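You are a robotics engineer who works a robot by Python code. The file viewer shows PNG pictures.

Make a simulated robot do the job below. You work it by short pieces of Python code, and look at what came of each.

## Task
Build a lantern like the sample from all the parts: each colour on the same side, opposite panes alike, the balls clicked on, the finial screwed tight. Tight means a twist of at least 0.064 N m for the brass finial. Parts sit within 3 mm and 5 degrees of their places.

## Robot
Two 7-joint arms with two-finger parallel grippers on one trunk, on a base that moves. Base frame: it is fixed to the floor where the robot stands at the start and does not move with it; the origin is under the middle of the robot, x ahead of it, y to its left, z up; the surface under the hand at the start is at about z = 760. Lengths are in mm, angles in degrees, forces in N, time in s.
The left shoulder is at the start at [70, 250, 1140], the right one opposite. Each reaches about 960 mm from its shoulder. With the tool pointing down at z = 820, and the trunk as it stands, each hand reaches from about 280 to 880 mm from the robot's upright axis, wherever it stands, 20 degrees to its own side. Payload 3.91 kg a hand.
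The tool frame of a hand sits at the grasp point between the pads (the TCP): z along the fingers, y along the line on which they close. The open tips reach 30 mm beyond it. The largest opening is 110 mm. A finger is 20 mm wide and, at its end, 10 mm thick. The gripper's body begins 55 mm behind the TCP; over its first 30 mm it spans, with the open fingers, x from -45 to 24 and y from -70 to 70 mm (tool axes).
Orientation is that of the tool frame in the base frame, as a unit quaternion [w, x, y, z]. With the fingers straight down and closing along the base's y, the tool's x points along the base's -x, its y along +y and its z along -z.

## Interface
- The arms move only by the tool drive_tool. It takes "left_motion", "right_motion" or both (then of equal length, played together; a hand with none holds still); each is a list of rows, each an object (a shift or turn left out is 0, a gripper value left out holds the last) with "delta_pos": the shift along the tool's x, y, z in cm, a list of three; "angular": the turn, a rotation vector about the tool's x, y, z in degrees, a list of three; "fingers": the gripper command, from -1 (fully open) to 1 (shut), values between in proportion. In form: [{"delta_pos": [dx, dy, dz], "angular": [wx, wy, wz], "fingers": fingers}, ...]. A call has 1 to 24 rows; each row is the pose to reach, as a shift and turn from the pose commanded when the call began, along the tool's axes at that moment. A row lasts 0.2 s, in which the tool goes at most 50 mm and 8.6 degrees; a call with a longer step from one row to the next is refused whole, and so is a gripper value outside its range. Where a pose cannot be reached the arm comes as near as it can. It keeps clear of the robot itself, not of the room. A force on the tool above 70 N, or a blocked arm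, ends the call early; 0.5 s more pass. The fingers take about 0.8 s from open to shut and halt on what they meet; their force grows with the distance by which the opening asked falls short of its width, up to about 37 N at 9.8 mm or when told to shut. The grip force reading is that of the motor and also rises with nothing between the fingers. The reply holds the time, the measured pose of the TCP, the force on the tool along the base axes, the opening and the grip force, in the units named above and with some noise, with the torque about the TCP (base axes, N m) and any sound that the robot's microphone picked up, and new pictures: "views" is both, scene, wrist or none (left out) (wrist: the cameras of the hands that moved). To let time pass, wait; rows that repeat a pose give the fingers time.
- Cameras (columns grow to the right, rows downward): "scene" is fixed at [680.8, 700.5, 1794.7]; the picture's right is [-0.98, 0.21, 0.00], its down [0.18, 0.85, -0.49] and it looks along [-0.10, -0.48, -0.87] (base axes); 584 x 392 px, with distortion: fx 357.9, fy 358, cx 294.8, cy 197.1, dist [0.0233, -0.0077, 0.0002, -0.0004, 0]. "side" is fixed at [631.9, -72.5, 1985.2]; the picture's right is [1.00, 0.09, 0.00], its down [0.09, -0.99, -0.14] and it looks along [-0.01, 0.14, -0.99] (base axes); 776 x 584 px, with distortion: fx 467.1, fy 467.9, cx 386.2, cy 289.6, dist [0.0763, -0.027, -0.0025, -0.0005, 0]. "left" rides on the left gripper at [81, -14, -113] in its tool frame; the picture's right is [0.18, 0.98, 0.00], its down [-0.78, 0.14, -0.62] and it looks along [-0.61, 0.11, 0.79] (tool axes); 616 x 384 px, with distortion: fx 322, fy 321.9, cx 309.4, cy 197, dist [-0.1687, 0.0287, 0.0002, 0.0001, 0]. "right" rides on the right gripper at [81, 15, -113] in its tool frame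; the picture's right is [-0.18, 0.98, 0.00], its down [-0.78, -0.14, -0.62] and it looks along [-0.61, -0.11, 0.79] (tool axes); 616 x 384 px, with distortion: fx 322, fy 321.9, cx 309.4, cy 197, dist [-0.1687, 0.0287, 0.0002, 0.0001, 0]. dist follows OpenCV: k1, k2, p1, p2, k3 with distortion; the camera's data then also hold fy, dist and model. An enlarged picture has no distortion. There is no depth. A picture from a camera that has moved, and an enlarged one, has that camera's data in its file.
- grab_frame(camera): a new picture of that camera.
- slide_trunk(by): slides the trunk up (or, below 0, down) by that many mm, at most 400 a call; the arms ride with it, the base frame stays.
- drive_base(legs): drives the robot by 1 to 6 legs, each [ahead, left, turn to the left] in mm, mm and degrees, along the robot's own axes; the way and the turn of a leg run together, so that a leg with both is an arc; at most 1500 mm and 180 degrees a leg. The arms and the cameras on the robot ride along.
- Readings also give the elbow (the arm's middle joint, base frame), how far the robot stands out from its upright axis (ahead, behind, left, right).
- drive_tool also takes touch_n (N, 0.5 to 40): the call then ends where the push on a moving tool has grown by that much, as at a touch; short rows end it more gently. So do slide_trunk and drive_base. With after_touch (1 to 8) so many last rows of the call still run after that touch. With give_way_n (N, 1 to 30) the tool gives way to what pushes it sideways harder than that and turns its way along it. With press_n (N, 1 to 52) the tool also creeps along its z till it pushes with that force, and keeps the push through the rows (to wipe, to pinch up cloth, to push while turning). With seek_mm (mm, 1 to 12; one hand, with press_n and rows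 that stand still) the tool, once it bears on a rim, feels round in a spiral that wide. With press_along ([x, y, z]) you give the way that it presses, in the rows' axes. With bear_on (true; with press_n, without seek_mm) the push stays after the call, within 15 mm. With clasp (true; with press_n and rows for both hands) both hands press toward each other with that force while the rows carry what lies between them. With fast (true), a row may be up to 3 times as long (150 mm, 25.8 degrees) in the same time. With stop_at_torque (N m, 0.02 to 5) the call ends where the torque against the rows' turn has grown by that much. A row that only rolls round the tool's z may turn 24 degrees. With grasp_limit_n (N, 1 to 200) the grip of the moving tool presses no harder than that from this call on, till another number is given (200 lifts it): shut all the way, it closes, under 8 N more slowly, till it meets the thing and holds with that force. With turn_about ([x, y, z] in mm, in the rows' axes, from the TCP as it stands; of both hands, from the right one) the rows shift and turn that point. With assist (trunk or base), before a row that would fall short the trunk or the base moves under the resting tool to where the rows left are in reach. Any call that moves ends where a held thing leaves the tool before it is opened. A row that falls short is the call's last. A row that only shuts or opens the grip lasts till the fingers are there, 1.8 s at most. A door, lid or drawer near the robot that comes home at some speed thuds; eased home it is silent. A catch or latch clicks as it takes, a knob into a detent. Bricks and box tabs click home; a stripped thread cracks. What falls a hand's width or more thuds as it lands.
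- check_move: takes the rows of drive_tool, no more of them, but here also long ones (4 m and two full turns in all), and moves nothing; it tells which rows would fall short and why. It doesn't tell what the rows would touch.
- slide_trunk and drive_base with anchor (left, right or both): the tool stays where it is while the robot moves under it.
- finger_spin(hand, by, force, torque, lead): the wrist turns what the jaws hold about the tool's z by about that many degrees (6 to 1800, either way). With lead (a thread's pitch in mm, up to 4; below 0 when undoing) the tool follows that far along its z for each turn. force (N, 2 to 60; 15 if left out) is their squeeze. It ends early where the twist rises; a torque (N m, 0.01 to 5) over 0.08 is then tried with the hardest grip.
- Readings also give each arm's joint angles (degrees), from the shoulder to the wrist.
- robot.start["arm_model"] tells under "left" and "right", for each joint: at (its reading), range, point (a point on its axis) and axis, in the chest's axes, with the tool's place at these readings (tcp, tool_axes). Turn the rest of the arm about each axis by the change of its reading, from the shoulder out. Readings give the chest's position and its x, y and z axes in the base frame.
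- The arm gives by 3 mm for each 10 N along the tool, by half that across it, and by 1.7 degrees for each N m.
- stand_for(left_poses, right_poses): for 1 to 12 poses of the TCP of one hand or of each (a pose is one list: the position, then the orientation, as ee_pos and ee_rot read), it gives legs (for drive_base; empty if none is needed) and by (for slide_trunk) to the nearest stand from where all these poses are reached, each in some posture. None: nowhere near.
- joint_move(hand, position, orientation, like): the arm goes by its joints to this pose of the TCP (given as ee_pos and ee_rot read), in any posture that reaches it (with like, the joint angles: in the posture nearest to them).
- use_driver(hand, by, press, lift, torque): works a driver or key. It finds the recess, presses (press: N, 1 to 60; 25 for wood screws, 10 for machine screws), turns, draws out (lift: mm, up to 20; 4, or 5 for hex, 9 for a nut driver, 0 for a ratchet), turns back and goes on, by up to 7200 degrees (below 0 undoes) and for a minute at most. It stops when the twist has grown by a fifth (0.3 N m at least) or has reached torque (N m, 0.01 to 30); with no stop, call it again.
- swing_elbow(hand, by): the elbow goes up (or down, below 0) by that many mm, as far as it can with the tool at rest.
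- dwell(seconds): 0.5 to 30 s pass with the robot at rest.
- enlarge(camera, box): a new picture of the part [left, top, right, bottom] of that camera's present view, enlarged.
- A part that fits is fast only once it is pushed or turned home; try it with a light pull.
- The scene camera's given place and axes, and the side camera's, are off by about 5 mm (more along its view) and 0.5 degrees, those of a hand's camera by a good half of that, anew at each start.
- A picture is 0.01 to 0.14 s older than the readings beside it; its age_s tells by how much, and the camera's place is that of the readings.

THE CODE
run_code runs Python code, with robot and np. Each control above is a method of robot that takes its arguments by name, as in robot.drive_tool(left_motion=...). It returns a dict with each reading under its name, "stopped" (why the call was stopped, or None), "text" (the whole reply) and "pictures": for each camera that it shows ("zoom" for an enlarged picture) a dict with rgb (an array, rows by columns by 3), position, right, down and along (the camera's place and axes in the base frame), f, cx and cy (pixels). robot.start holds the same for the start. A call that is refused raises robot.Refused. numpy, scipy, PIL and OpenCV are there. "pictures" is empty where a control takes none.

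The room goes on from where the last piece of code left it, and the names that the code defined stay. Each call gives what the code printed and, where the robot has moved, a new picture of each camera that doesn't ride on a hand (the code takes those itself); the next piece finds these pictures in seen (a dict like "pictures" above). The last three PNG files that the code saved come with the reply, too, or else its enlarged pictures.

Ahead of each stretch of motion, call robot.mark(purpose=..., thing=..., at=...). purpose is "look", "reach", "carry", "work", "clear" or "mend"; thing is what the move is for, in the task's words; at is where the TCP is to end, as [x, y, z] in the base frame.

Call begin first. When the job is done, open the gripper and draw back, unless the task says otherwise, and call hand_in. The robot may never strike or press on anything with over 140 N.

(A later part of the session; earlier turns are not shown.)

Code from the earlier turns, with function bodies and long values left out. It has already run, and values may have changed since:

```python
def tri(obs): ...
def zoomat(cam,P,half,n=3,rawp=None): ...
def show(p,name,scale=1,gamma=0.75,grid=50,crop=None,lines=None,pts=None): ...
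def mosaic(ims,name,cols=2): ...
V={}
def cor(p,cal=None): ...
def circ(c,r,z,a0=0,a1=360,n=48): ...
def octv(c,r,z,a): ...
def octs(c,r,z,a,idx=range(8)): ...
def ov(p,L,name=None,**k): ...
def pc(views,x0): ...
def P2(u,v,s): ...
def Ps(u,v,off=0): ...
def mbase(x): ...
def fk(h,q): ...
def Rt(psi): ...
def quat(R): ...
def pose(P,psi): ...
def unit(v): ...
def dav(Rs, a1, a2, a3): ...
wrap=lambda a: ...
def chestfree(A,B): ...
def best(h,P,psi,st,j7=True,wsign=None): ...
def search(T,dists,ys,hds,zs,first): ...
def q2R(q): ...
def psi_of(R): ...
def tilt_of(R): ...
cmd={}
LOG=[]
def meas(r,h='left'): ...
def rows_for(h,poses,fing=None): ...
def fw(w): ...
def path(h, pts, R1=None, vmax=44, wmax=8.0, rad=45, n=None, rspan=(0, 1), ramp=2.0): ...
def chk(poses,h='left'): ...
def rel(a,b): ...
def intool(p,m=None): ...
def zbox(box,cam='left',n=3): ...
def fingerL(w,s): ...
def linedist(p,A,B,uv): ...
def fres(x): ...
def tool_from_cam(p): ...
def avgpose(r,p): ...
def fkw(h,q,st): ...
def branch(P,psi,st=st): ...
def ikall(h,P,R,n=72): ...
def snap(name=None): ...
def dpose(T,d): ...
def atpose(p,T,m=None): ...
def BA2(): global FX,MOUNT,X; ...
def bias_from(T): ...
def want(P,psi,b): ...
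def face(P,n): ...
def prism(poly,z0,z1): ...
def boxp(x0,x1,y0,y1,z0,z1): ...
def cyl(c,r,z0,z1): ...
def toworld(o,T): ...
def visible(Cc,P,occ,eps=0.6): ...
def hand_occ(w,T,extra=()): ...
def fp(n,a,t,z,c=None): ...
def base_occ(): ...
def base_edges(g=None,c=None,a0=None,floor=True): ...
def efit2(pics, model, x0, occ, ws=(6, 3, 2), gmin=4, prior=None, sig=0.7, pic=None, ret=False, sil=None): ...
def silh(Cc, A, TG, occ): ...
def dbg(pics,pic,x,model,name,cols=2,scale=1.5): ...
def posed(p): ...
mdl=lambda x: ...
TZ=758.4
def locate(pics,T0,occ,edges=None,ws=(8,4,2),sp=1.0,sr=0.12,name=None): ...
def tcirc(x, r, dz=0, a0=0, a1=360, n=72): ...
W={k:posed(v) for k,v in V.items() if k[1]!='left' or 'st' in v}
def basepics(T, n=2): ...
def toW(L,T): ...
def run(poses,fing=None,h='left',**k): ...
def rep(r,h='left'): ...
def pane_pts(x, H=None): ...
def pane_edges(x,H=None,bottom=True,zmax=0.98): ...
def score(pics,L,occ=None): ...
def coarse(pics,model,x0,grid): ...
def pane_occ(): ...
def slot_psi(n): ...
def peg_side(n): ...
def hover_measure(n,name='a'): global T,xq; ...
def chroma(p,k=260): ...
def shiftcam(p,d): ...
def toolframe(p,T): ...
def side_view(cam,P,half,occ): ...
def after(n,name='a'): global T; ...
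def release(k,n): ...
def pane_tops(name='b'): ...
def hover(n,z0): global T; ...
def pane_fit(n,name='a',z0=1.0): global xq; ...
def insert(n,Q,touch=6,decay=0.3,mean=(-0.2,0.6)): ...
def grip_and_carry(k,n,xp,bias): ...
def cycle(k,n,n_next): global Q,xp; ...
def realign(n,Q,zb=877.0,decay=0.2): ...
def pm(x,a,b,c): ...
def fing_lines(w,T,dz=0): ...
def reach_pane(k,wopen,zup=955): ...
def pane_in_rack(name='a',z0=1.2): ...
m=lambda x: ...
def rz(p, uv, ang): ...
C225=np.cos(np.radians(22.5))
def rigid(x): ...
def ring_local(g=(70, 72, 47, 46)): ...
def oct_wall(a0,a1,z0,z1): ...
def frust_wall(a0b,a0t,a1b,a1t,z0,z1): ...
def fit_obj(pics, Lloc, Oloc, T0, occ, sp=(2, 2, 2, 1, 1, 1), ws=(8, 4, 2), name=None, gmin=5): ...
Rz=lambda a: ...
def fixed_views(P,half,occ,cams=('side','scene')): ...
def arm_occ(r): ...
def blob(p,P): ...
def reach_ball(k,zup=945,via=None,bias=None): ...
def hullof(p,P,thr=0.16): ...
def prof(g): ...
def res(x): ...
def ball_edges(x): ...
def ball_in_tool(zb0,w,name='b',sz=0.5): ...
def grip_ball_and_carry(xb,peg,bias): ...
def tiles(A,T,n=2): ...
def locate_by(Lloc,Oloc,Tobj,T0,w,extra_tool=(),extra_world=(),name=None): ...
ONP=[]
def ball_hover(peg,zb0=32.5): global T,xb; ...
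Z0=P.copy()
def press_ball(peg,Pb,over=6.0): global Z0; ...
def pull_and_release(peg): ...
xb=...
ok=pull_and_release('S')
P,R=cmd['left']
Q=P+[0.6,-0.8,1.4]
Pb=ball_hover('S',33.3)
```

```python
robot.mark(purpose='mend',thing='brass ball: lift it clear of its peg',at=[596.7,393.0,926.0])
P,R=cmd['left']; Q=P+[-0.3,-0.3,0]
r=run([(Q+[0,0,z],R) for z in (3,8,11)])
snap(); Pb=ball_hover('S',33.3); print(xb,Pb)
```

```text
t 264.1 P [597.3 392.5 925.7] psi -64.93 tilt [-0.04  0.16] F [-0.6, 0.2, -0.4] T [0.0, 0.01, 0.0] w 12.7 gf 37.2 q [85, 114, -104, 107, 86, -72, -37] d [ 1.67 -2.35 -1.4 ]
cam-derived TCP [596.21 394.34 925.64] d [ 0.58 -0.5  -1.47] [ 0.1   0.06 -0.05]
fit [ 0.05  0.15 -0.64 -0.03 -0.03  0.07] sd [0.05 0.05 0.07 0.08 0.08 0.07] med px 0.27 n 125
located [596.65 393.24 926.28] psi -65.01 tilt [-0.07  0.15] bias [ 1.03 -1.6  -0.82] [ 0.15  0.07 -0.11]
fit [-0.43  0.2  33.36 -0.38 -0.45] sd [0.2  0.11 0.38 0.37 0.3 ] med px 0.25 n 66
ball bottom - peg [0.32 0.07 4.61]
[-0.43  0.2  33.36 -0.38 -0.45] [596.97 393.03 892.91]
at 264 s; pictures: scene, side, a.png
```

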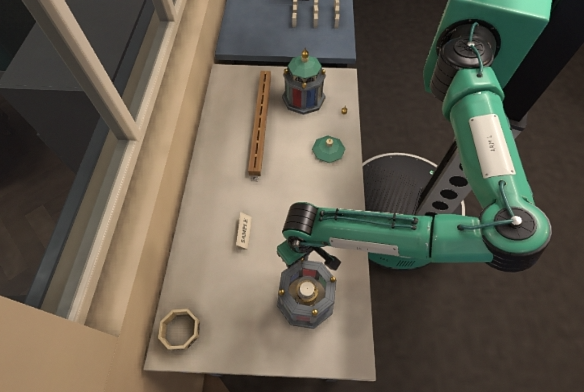

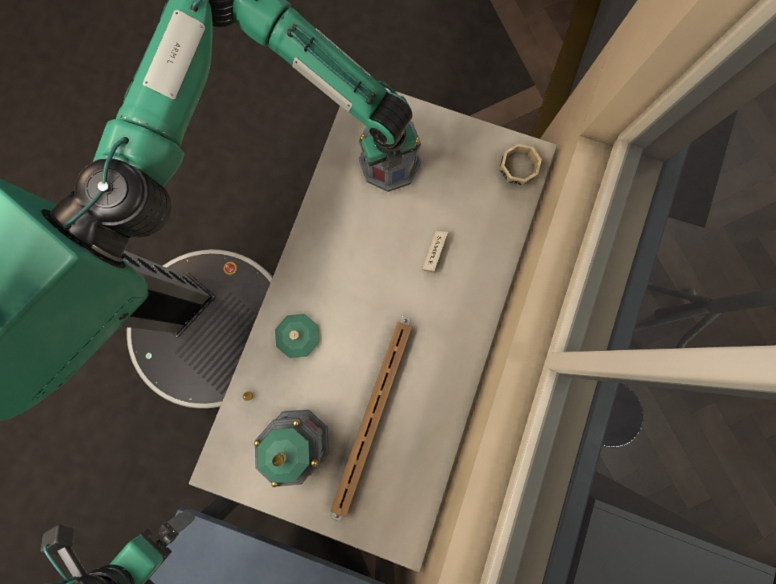

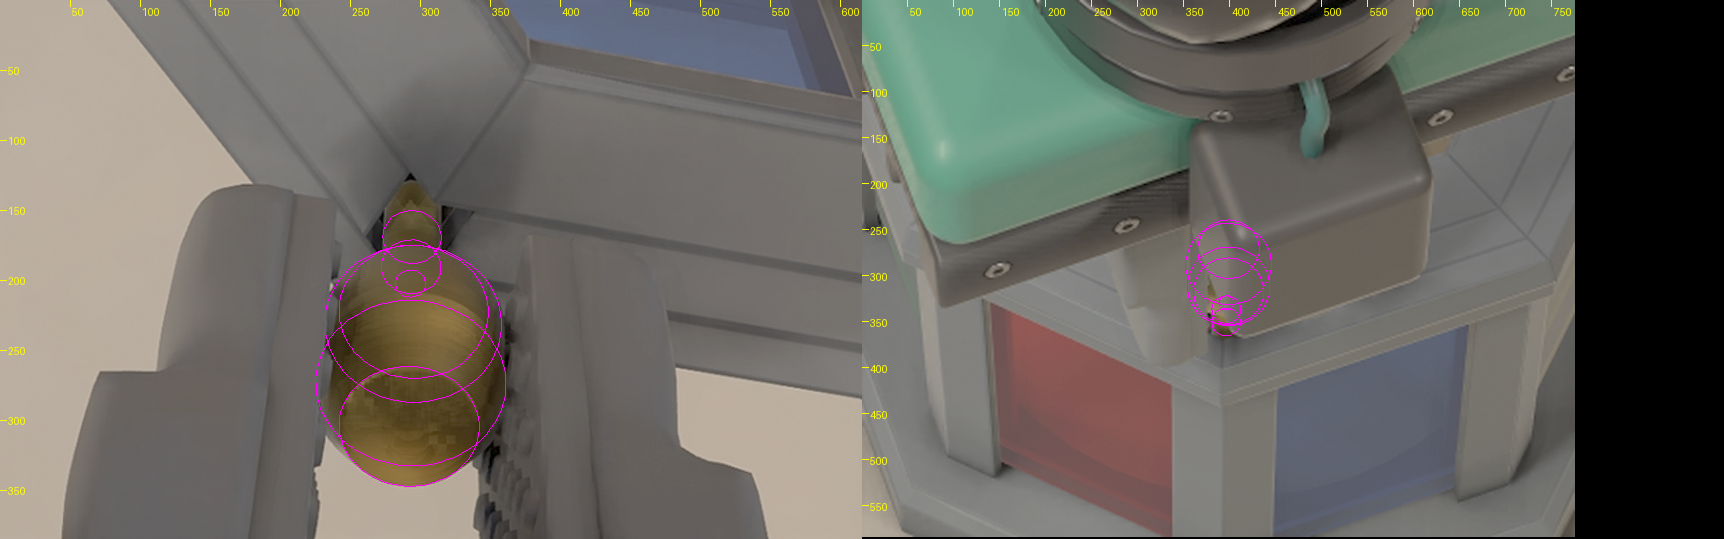

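```python
r=press_ball('S',Pb+[-0.3,0.6,0],over=8.5); print(Z0)
```

```text
t 265.9 P [596.7 392.4 911.9] psi -64.84 tilt [0.12 0.19] F [1.3, 0.5, 14.0] T [-0.01, -0.03, -0.02] w 12.7 gf 37.0 q [84, 113, -106, 106, 86, -69, -37] d [ 1.09 -1.78  5.96]
    ['heard: snap']
None
[595.61 394.18 914.44]
at 266 s; pictures: scene, side
```

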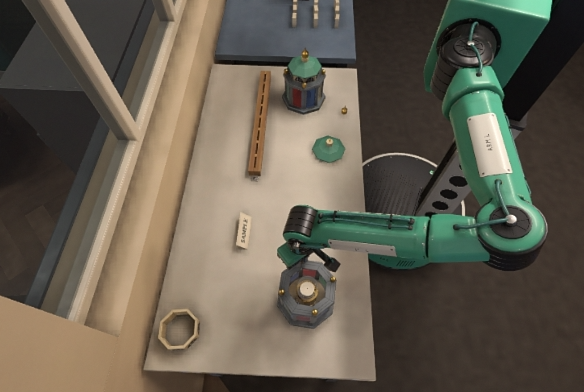

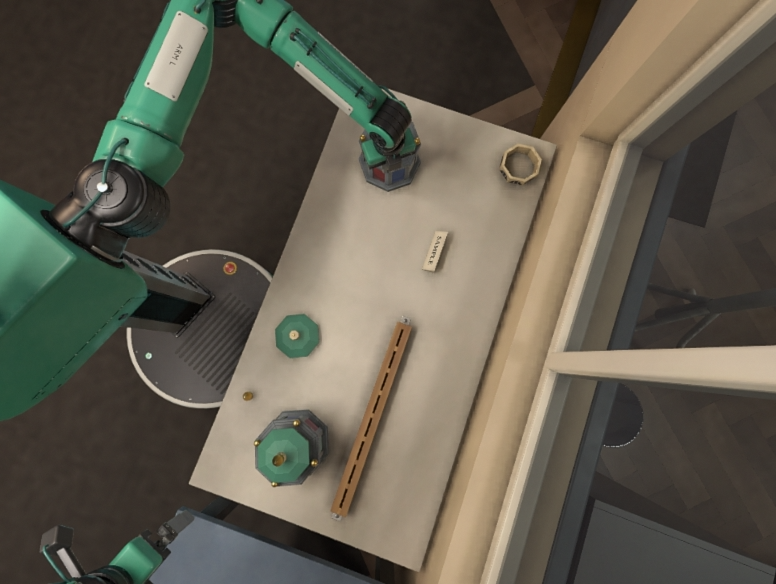

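```python
robot.mark(purpose='work',thing='brass ball (light pull to check the click)',at=[596.7,393.0,913.6])
P,R=cmd['left']
r=run([(np.array([P[0],P[1],z]),R) for z in (910.0,912.5,913.6,913.6,913.6)])
snap(); Pb=ball_hover('S',33.3); print(xb,Pb)
```

```text
t 267.0 P [596.7 392.5 911.9] psi -64.93 tilt [0.16 0.04] F [2.6, -2.3, -3.8] T [-0.08, -0.09, -0.01] w 12.7 gf 36.8 q [84, 114, -106, 106, 86, -69, -37] d [ 1.09 -1.68 -1.7 ]
    ['left_mean force: [2.5, -2.19, -3.72]']
cam-derived TCP [596.56 392.25 910.71] d [ 0.95 -1.93 -2.89] [ 0.   -0.02 -0.06]
fit [-0.32 -0.14 -0.59 -0.   -0.05  0.07] sd [0.04 0.05 0.06 0.08 0.08 0.08] med px 0.22 n 114
located [596.9  392.5  911.89] psi -65.01 tilt [0.04 0.02] bias [ 1.29 -1.67 -1.71] [ 0.02 -0.04 -0.11]
fit [-0.44  0.2  33.38 -0.39 -0.33] sd [0.2  0.1  0.39 0.36 0.31] med px 0.39 n 66
ball bottom - peg [ 0.63 -0.76 -9.79]
[-0.44  0.2  33.38 -0.39 -0.33] [597.29 392.2  878.51]
at 267 s; pictures: scene, side, a.png
```

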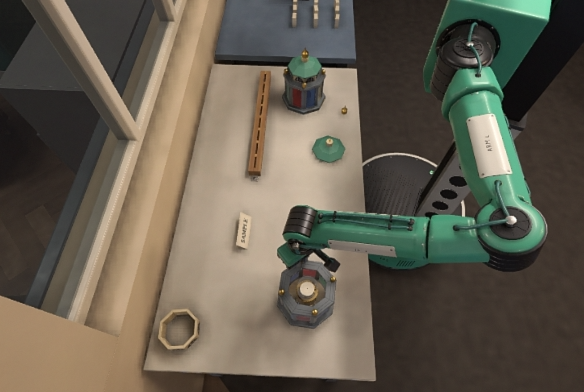

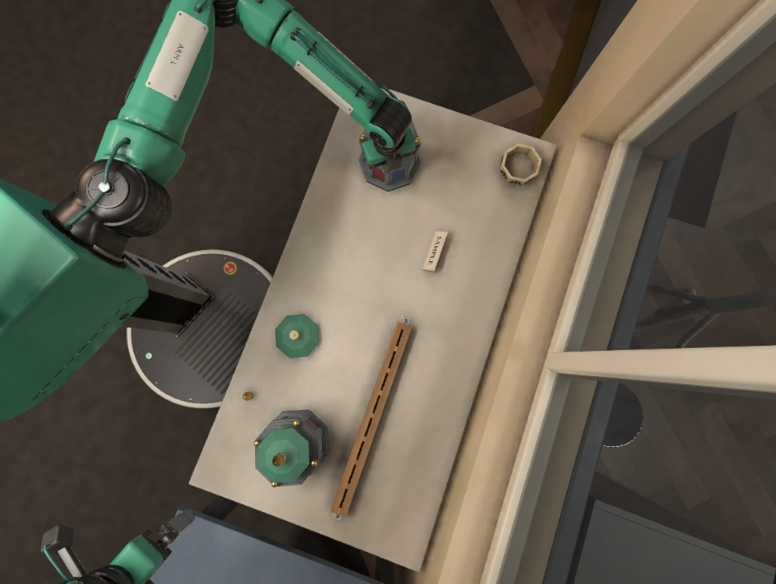

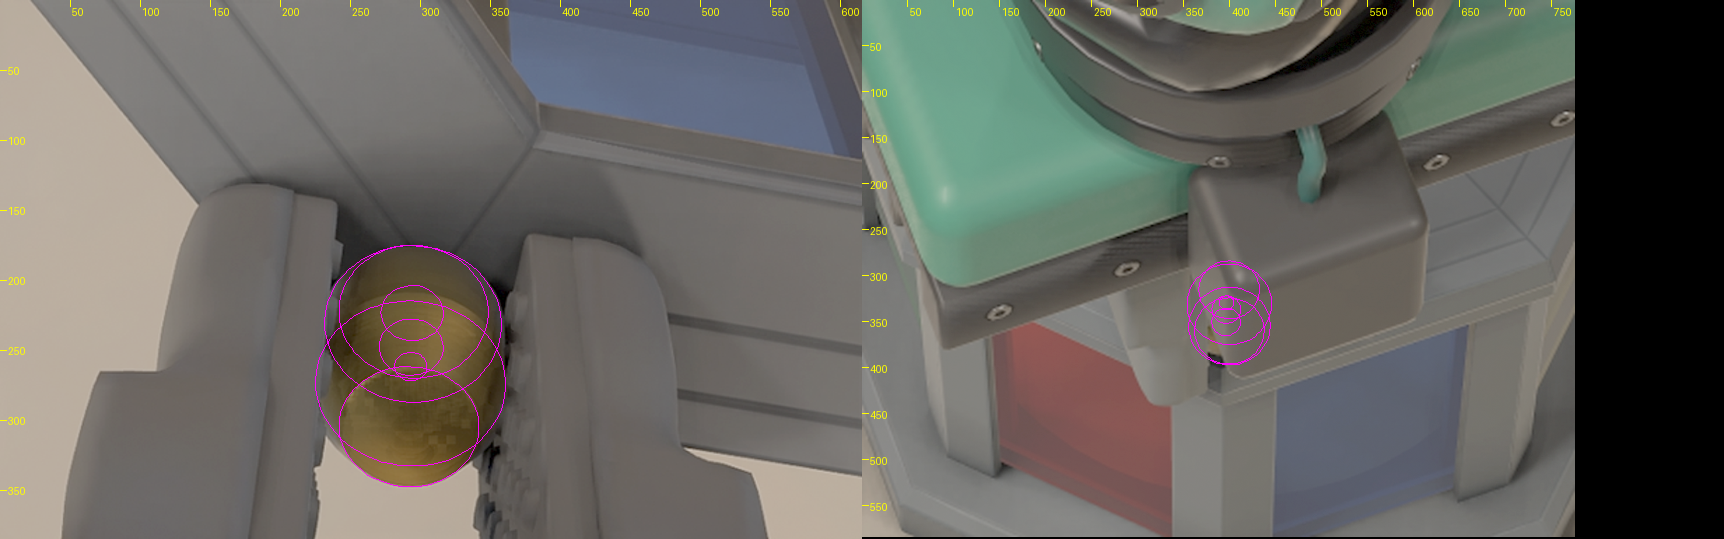

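```python
robot.mark(purpose='clear',thing='brass ball',at=[596.7,393.0,912.0])
P,R=cmd['left']
r=run([(np.array([P[0],P[1],912.2]),R)]*2,[None,fw(24)]); ONP.append('S')
DC=np.array([943.3,474.0]); DT=793.7; DA=15.0
D1={c:cor(zoomat(c,np.r_[DC,778],68,n=6)) for c in ('side','scene')}
L=octs(DC,53,DT,DA)+octs(DC,53,TZ+5,DA)
S1={c:cor(zoomat(c,np.array([429.5,-296.8,920]),85,n=6)) for c in ('side','scene')}
mosaic([ov(D1['side'],[],scale=1.15),ov(D1['scene'],[],scale=1.5),ov(D1['side'],L,scale=1.15),ov(D1['scene'],L,scale=1.5)],'a')
mosaic([ov(S1['side'],[],scale=1.15,gamma=0.7),ov(S1['scene'],[],scale=1.5,gamma=0.7)],'b')
print([k for k in W.keys()],[k for k in V.keys()])
```

```text
t 267.9 P [596.3 392.9 912. ] psi -64.93 tilt [0. 0.] F [-0.7, -0.3, 0.1] T [0.06, 0.0, 0.0] w 23.5 gf 0.0 q [84, 114, -106, 106, 86, -69, -37] d [ 0.69 -1.28 -0.2 ]
[('base', 'side'), ('base', 'scene'), ('ring', 'side'), ('ring', 'scene'), ('roof', 'side'), ('roof', 'scene'), ('holder', 'side'), ('holder', 'scene'), ('drum', 'side'), ('drum', 'scene'), ('glass', 'side'), ('glass', 'scene'), ('candle', 'side'), ('candle', 'scene'), ('disc', 'side'), ('disc', 'scene'), ('finial', 'side'), ('finial', 'scene'), ('sample', 'side'), ('sample', 'scene'), ('ballA', 'side'), ('ballA', 'scene'), ('ballB', 'side'), ('ballB', 'scene'), ('ballC', 'side'), ('ballC', 'scene'), ('ballD', 'side'), ('ballD', 'scene'), ('base', 'left'), ('ballA', 'left'), ('ballB', 'left'), ('ballC', 'left'), ('ballD', 'left'), ('candle', 'left'), ('ring', 'left'), ('disc', 'left'), ('holder', 'left'), ('ballD', 'right'), ('candle', 'right'), ('ring', 'right'), ('disc', 'right'), ('drum', 'right'), ('sample', 'right'), ('rack1', 'right'), ('rack2', 'right'), ('rack1', 'side'), ('rack2', 'side'), ('rack1', 'scene'), ('rack2',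 'scene'), ('rack1', 'left'), ('post', 'left'), ('post2', 'left'), ('post3', 'left'), ('post4', 'side'), ('gl', 'scene'), ('gl', 'side'), ('gr', 'scene'), ('sample2', 'right'), ('sample2', 'side'), ('sample2', 'scene'), ('finial2', 'side')] [('base', 'side'), ('base', 'scene'), ('ring', 'side'), ('ring', 'scene'), ('roof', 'side'), ('roof', 'scene'), ('holder', 'side'), ('holder', 'scene'), ('drum', 'side'), ('drum', 'scene'), ('glass', 'side'), ('glass', 'scene'), ('candle', 'side'), ('candle', 'scene'), ('disc', 'side'), ('disc', 'scene'), ('finial', 'side'), ('finial', 'scene'), ('sample', 'side'), ('sample', 'scene'), ('ballA', 'side'), ('ballA', 'scene'), ('ballB', 'side'), ('ballB', 'scene'), ('ballC', 'side'), ('ballC', 'scene'), ('ballD', 'side'), ('ballD', 'scene'), ('base', 'left'), ('ballA', 'left'), ('ballB', 'left'), ('ballC', 'left'), ('ballD', 'left'), ('candle', 'left'), ('ring', 'left'), ('disc', 'left'), ('holder', 'left'), ('ballD', 'right'), ('candle', 'right'), ('ring', 'right'), ('disc', 'right'), ('drum', 'right'), ('sample', 'right'), ('rack1', 'right'), ('rack2', 'right'), ('rack1', 'side'), ('rack2', 'side'), ('rack1', 'scene'), ('rack2', 'scene'), ('rack1', 'left'), ('post', 'left'), ('post2', 'left'), ('post3', 'left'), ('post4', 'side'), ('gl', 'scene'), ('gl', 'side'), ('gr', 'scene'), ('sample2', 'right'), ('sample2', 'left'), ('sample2', 'side'), ('sample2', 'scene'), ('finial2', 'side')]
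at 268 s; pictures: scene, side, a.png, b.png
```

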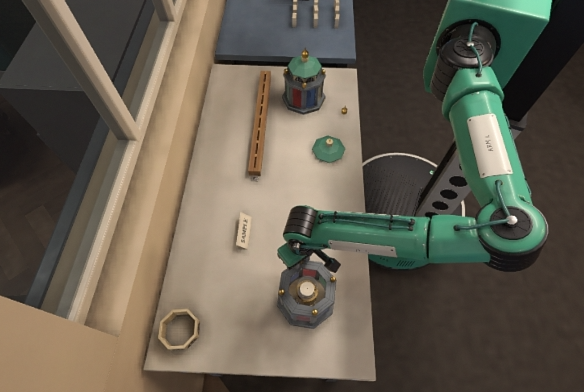

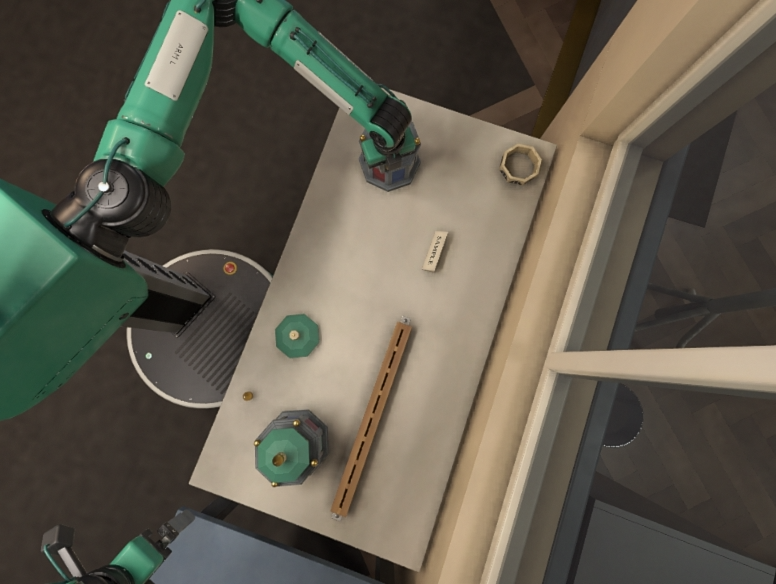

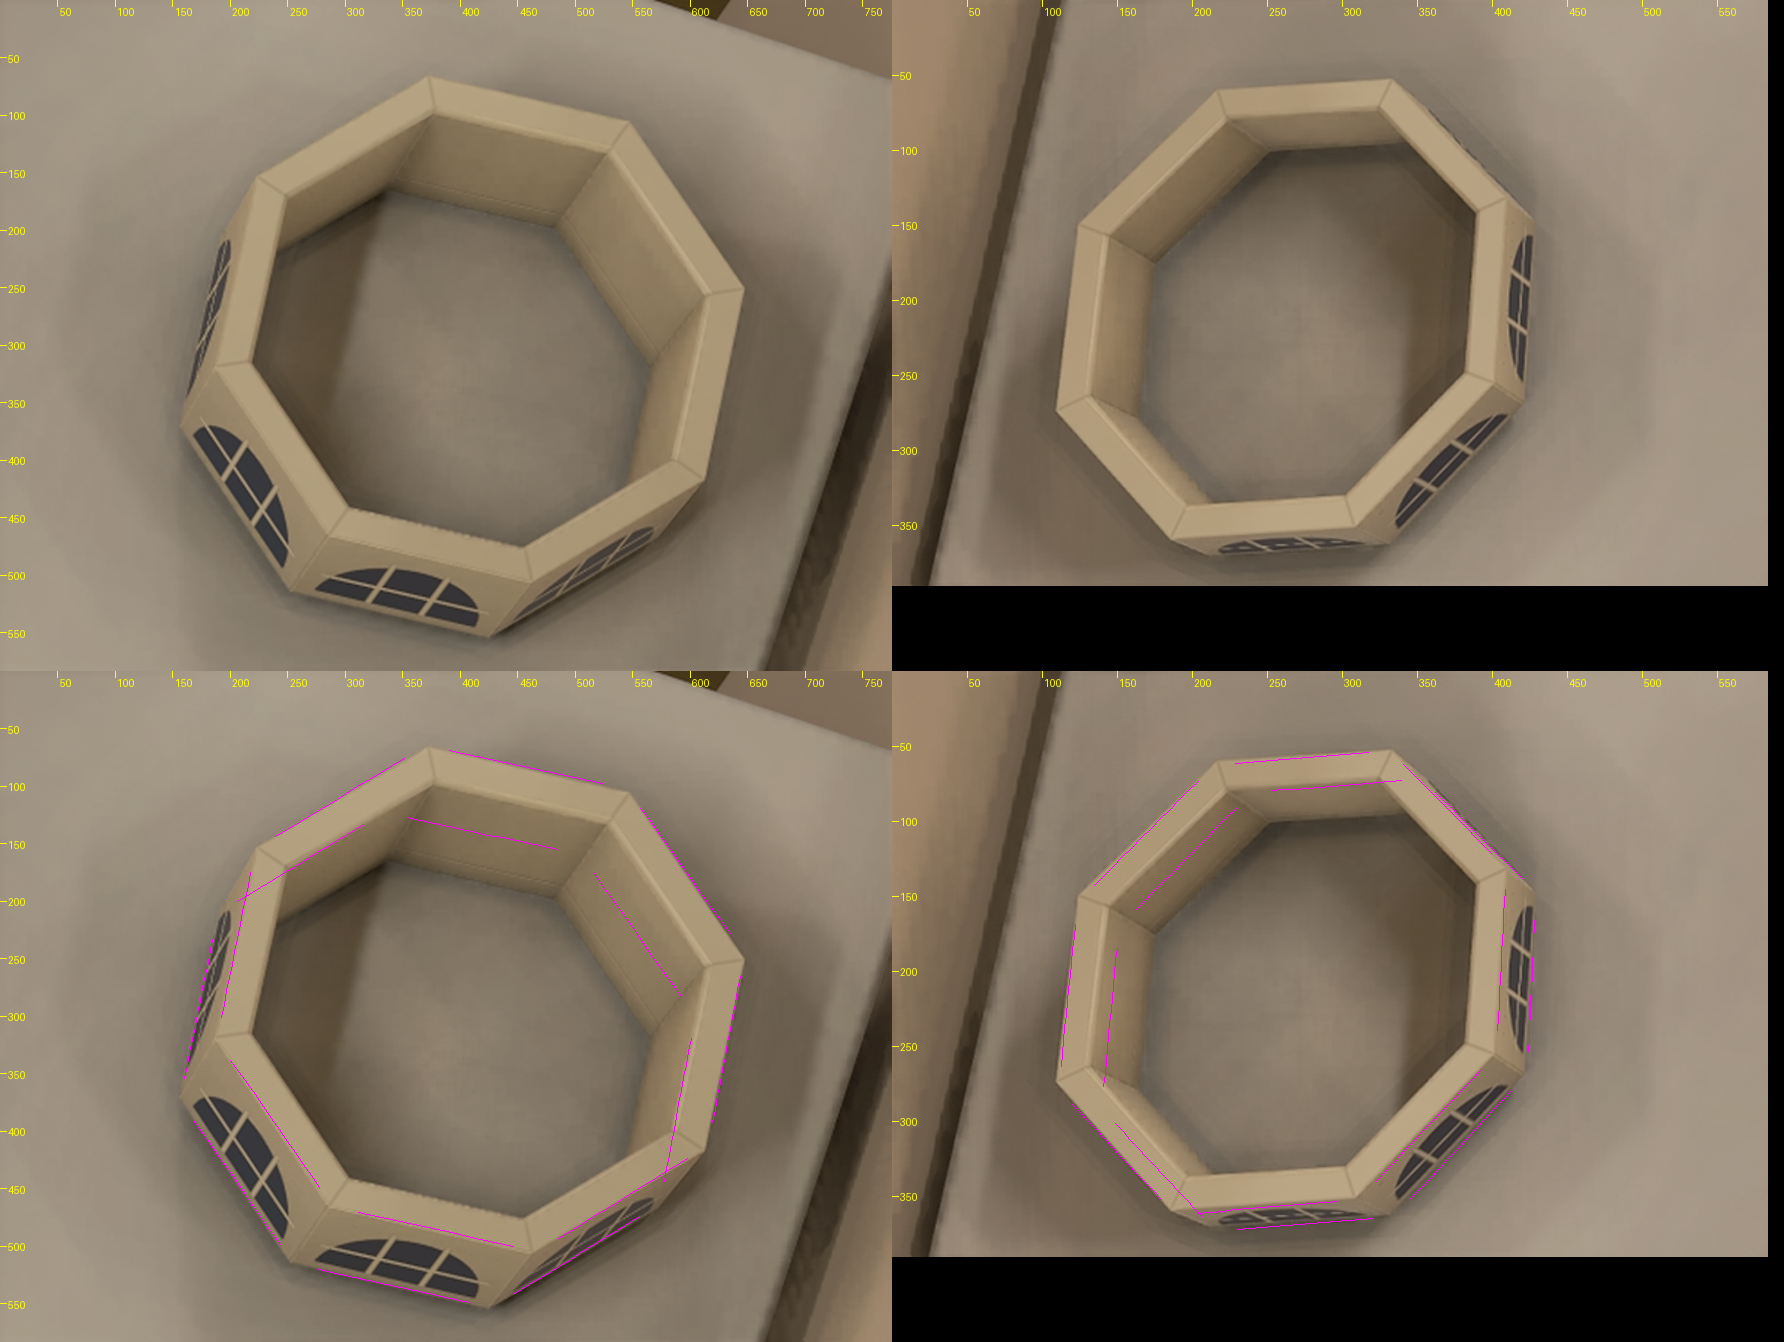

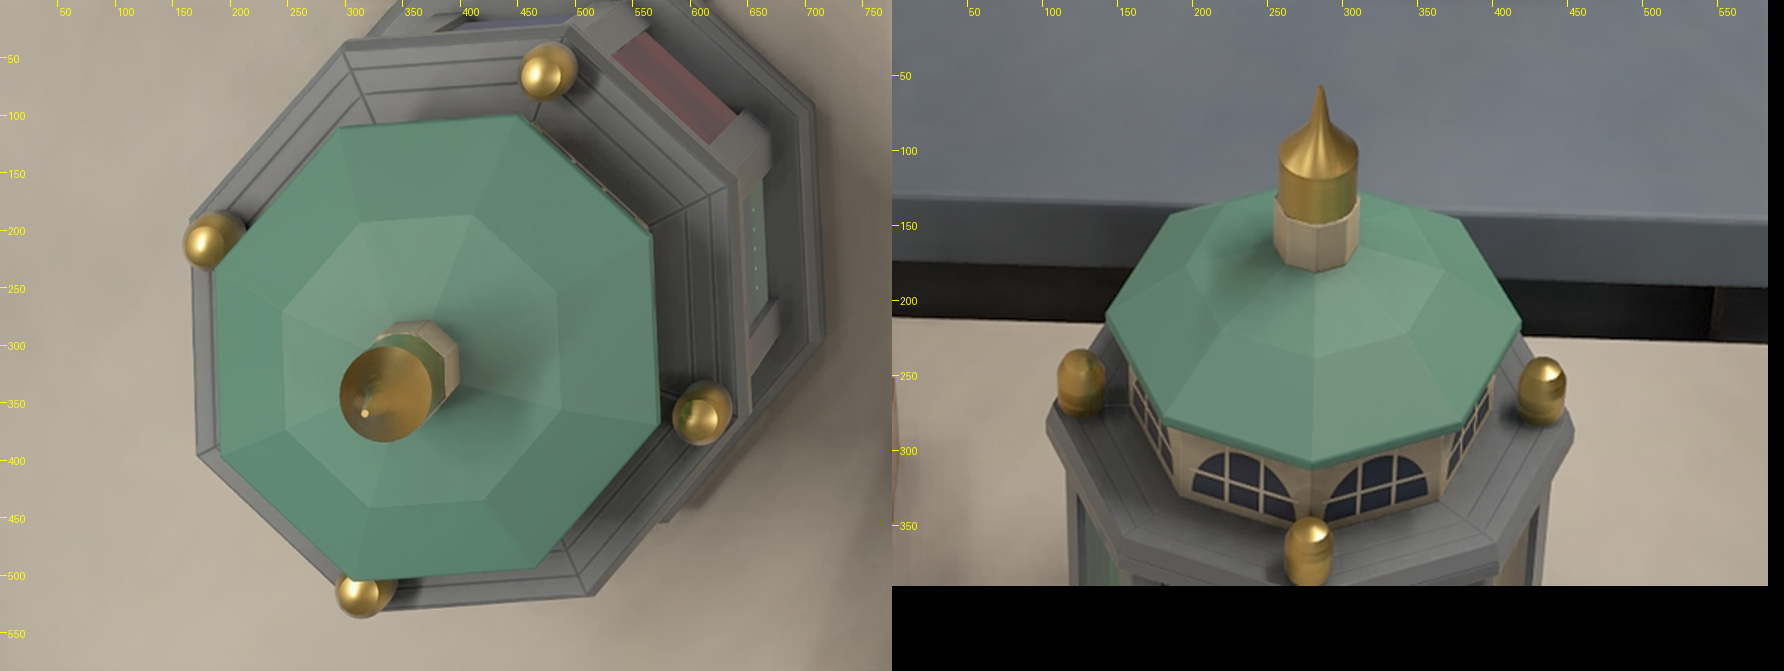

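```python
def drum_edges(x):
    c=x[:2]; zt,a,Ro,Ri,zb,Rb=x[2:8]
    return octs(c,Ro,zt,a)+octs(c,Ri,zt,a)+octs(c,Ro,zb,a)+octs(c,Rb,TZ+0.1,a)
def drum_occ(x):
    T=(np.r_[x[:2],0],Rz(x[3]))
    return [toworld(o,T) for o in oct_wall(x[7]*C225+0.4,x[4]*C225-0.4,x[6]+0.3,x[2]-1.3)+oct_wall(x[7]*C225+0.4,x[7]*C225+3,TZ+0.4,x[6]+1)]
x=np.array([943.3,474.0,793.7,15,53.3,46.5,TZ+5,45.2])
for it in range(2):
    x=efit2([D1['side'],D1['scene']],drum_edges,x,drum_occ(x),ws=(5,3,2),gmin=2.5)
XD=x
def vis_lines(p,L,occ):
    out=[]
    for l in L:
        v=visible(p['position'],l,occ)
        if v.sum()>1: out.append(l[v])
    return out
mosaic([ov(D1[c],vis_lines(D1[c],drum_edges(x),drum_occ(x)),scale=s) for c,s in (('side',1.15),('scene',1.5))],'a')
RC=np.array([398.5,-33.6]); FC=np.array([295.,-194.])
R1={c:cor(zoomat(c,np.r_[RC,785],68,n=6)) for c in ('side','scene')}
F1={c:cor(zoomat(c,np.r_[FC,775],28,n=8)) for c in ('side','scene')}
mosaic([ov(R1['side'],[],scale=1.15),ov(R1['scene'],[],scale=1.5),ov(F1['side'],[],scale=1.15),ov(F1['scene'],[],scale=1.5)],'b')
show(W['drum','right'],'c',scale=1.5,gamma=0.7)
```

```text
fit [943.05 473.34 794.08  13.91  53.04  45.67 764.61  45.77] sd [0.02 0.02 0.05 0.07 0.02 0.02 0.11 0.04] med px 0.46 n 506
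fit [943.07 473.36 794.05  13.92  53.05  45.67 767.75  45.68] sd [0.02 0.02 0.05 0.07 0.02 0.02 0.11 0.03] med px 0.48 n 563
at 268 s; pictures: a.png, b.png, c.png
```

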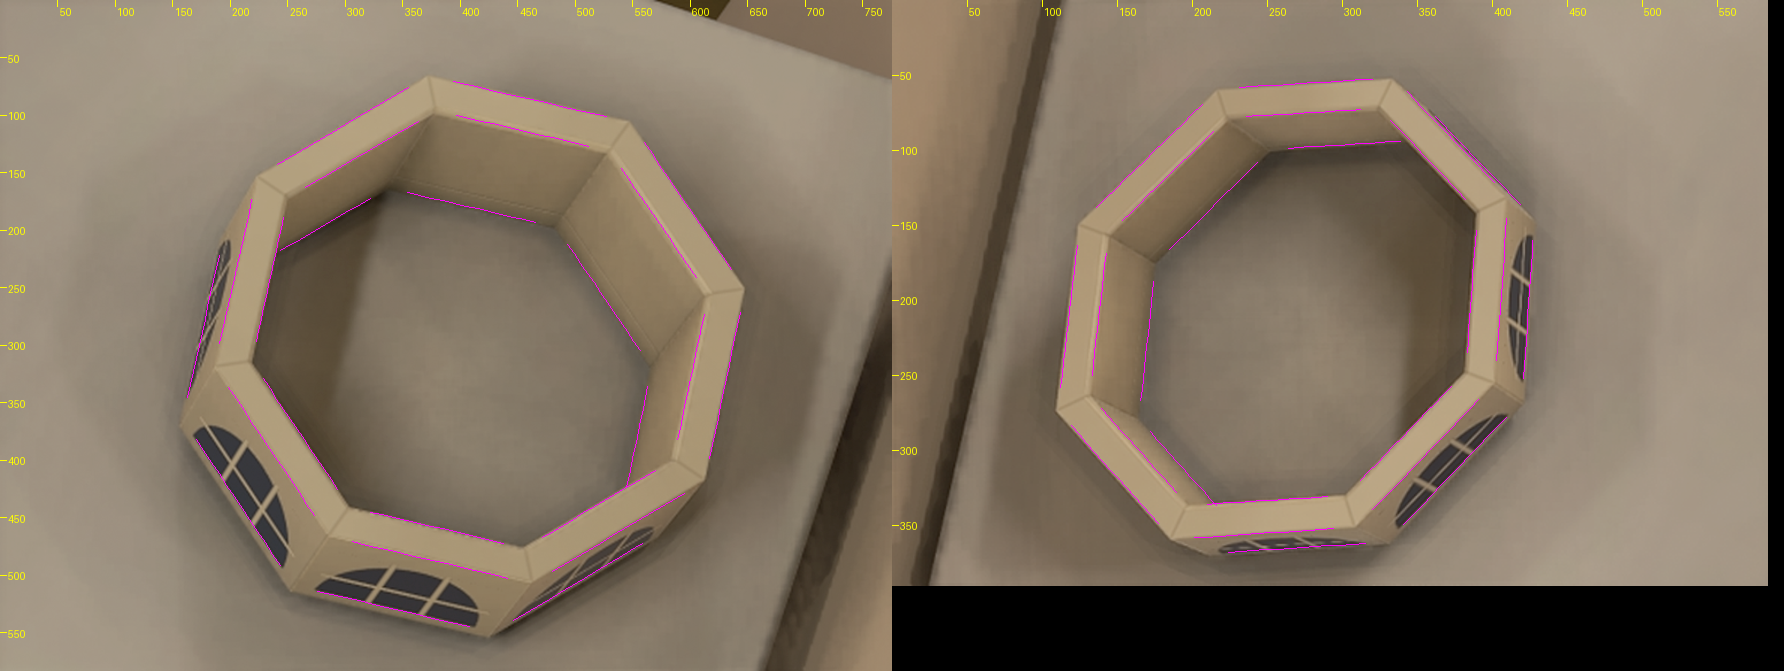

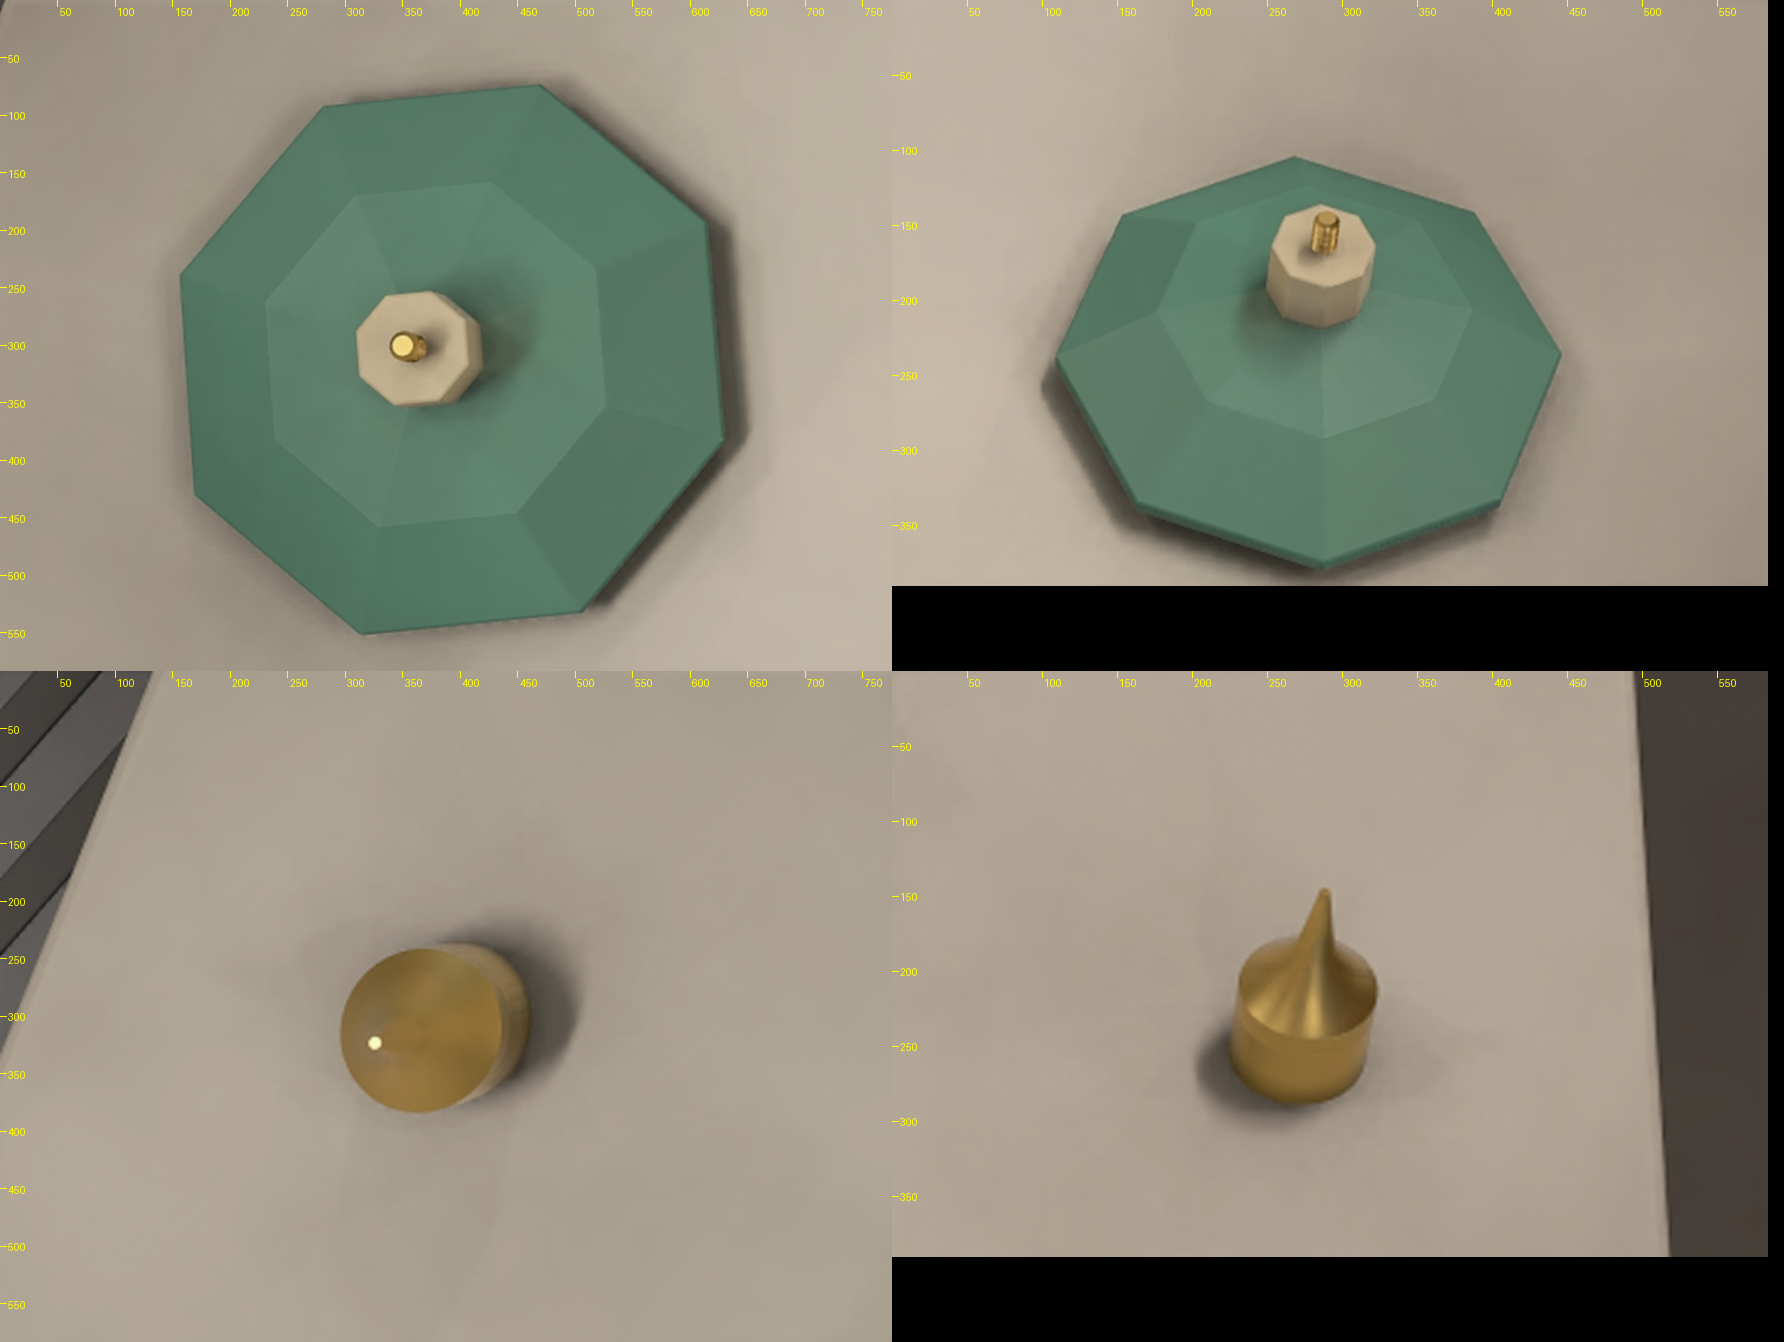

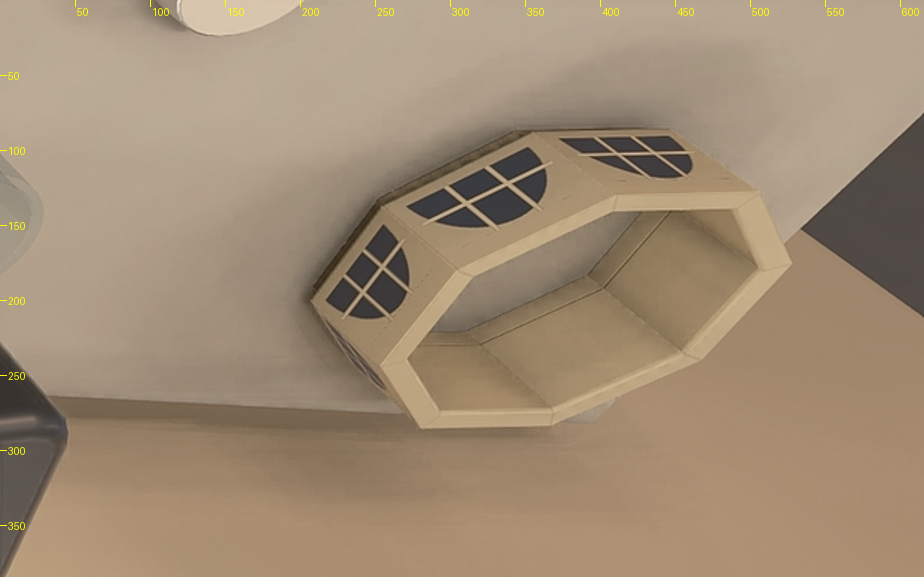

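```python
def roof_edges(x):
    c=x[:2]; a,Re,ze,Rm_,zm,Rk,zk,zkb,rs,zs=x[2:12]
    return octs(c,Re,ze,a)+octs(c,Rm_,zm,a)+octs(c,Rk,zk,a)+octs(c,Rk,zkb,a)+[circ(c,rs,zs)]
def roof_occ(x):
    c=x[:2]; a,Re,ze,Rm_,zm,Rk,zk,zkb,rs,zs=x[2:12]
    return [prism(octv(c,Rk-0.3,0,a)[:8],zkb-5,zk-0.3),cyl(c,rs-0.2,zk-1,zs-0.3)]
# triangulate a few points first
def T2(u1,u2,s1=1.15,s2=1.5,P=R1): return tri([P['side'],P['scene']],[np.array(u1)/s1,np.array(u2)/s2])
```

```text
at 268 s; pictures: none, as the robot has not moved
```

```python
def T2(u1,u2,P=R1): return tri([(P['side'],np.array(u1)/1.15),(P['scene'],(np.array(u2)-[892,0])/1.5)])
print('stud',T2((402,346),(1327,219)))
print('mid N',T2((492,183),(1323,437)))
print('corner N',T2((541,85),(1322,562)))
print('knob N',T2((424,292),(1325,287)))
print('fin tip',T2((375,1043-671),(1325,891-671),F1))
print('fin top c',T2((421,1030-671),(1308,987-671),F1))
print('fin bot c',T2((450,1022-671),(1298,1055-671),F1))
```

```text
stud (array([398.43, -33.67, 817.26]), [0.11, 0.11])
mid N (array([406.08,   2.2 , 784.16]), [0.05, 0.05])
corner N (array([410.68,  24.51, 767.04]), [0.03, 0.03])
knob N (array([400.3 , -22.31, 807.42]), [0.82, 0.82])
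fin tip (array([ 294.41, -194.8 ,  793.82]), [0.01, 0.01])
fin top c (array([ 294.46, -194.77,  772.67]), [0.04, 0.04])
fin bot c (array([ 294.  , -194.99,  756.99]), [0.11, 0.11])
at 268 s; pictures: none, as the robot has not moved
```

```python
x=np.array([398.45,-33.6,33.1,59.4,767.0,36.6,784.1,12.0,808.3,795,3.0,817.3])
for it in range(2):
    x=efit2([R1['side'],R1['scene']],roof_edges,x,roof_occ(x),ws=(4,3,2),gmin=1.2)
XR=x
def fin_edges(x):
    c=x[:2]; r,zt,zp=x[2:5]
    return [circ(c,r,zt),circ(c,r,TZ+0.05),circ(c,0.8,zp)]
def fin_occ(x): return [cyl(x[:2],x[2]-0.4,TZ+0.3,x[3]-0.3),cyl(x[:2],3.5,x[3]-1,x[3]+10)]
x=np.array([294.4,-194.8,10.5,772.6,793.8])
for it in range(2):
    x=efit2([F1['side'],F1['scene']],fin_edges,x,fin_occ(x),ws=(4,3,2),gmin=1.5)
XF=x
mosaic([ov(R1[c],roof_edges(XR),scale=s) for c,s in (('side',1.15),('scene',1.5))]+[ov(F1[c],fin_edges(XF),scale=s) for c,s in (('side',1.15),('scene',1.5))],'a')
```

```text
fit [398.58 -33.6   33.56  59.5  767.33  36.85 783.95  11.9  807.88 792.54   2.87 817.26] sd [0.01 0.01 0.08 0.02 0.07 0.02 0.06 0.02 0.06 0.09 0.03 0.11] med px 0.25 n 756
fit [398.57 -33.59  33.57  59.49 767.33  36.85 783.96  11.9  807.88 792.55   2.   818.12] sd [0.01 0.01 0.08 0.02 0.07 0.02 0.06 0.02 0.06 0.09 0.02 0.08] med px 0.23 n 761
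fit [ 294.37 -194.81   10.98  772.78  793.72] sd [0.02 0.02 0.01 0.06 0.05] med px 0.34 n 234
fit [ 294.37 -194.81   10.98  772.79  793.73] sd [0.02 0.02 0.01 0.06 0.06] med px 0.34 n 234
at 268 s; pictures: a.png
```

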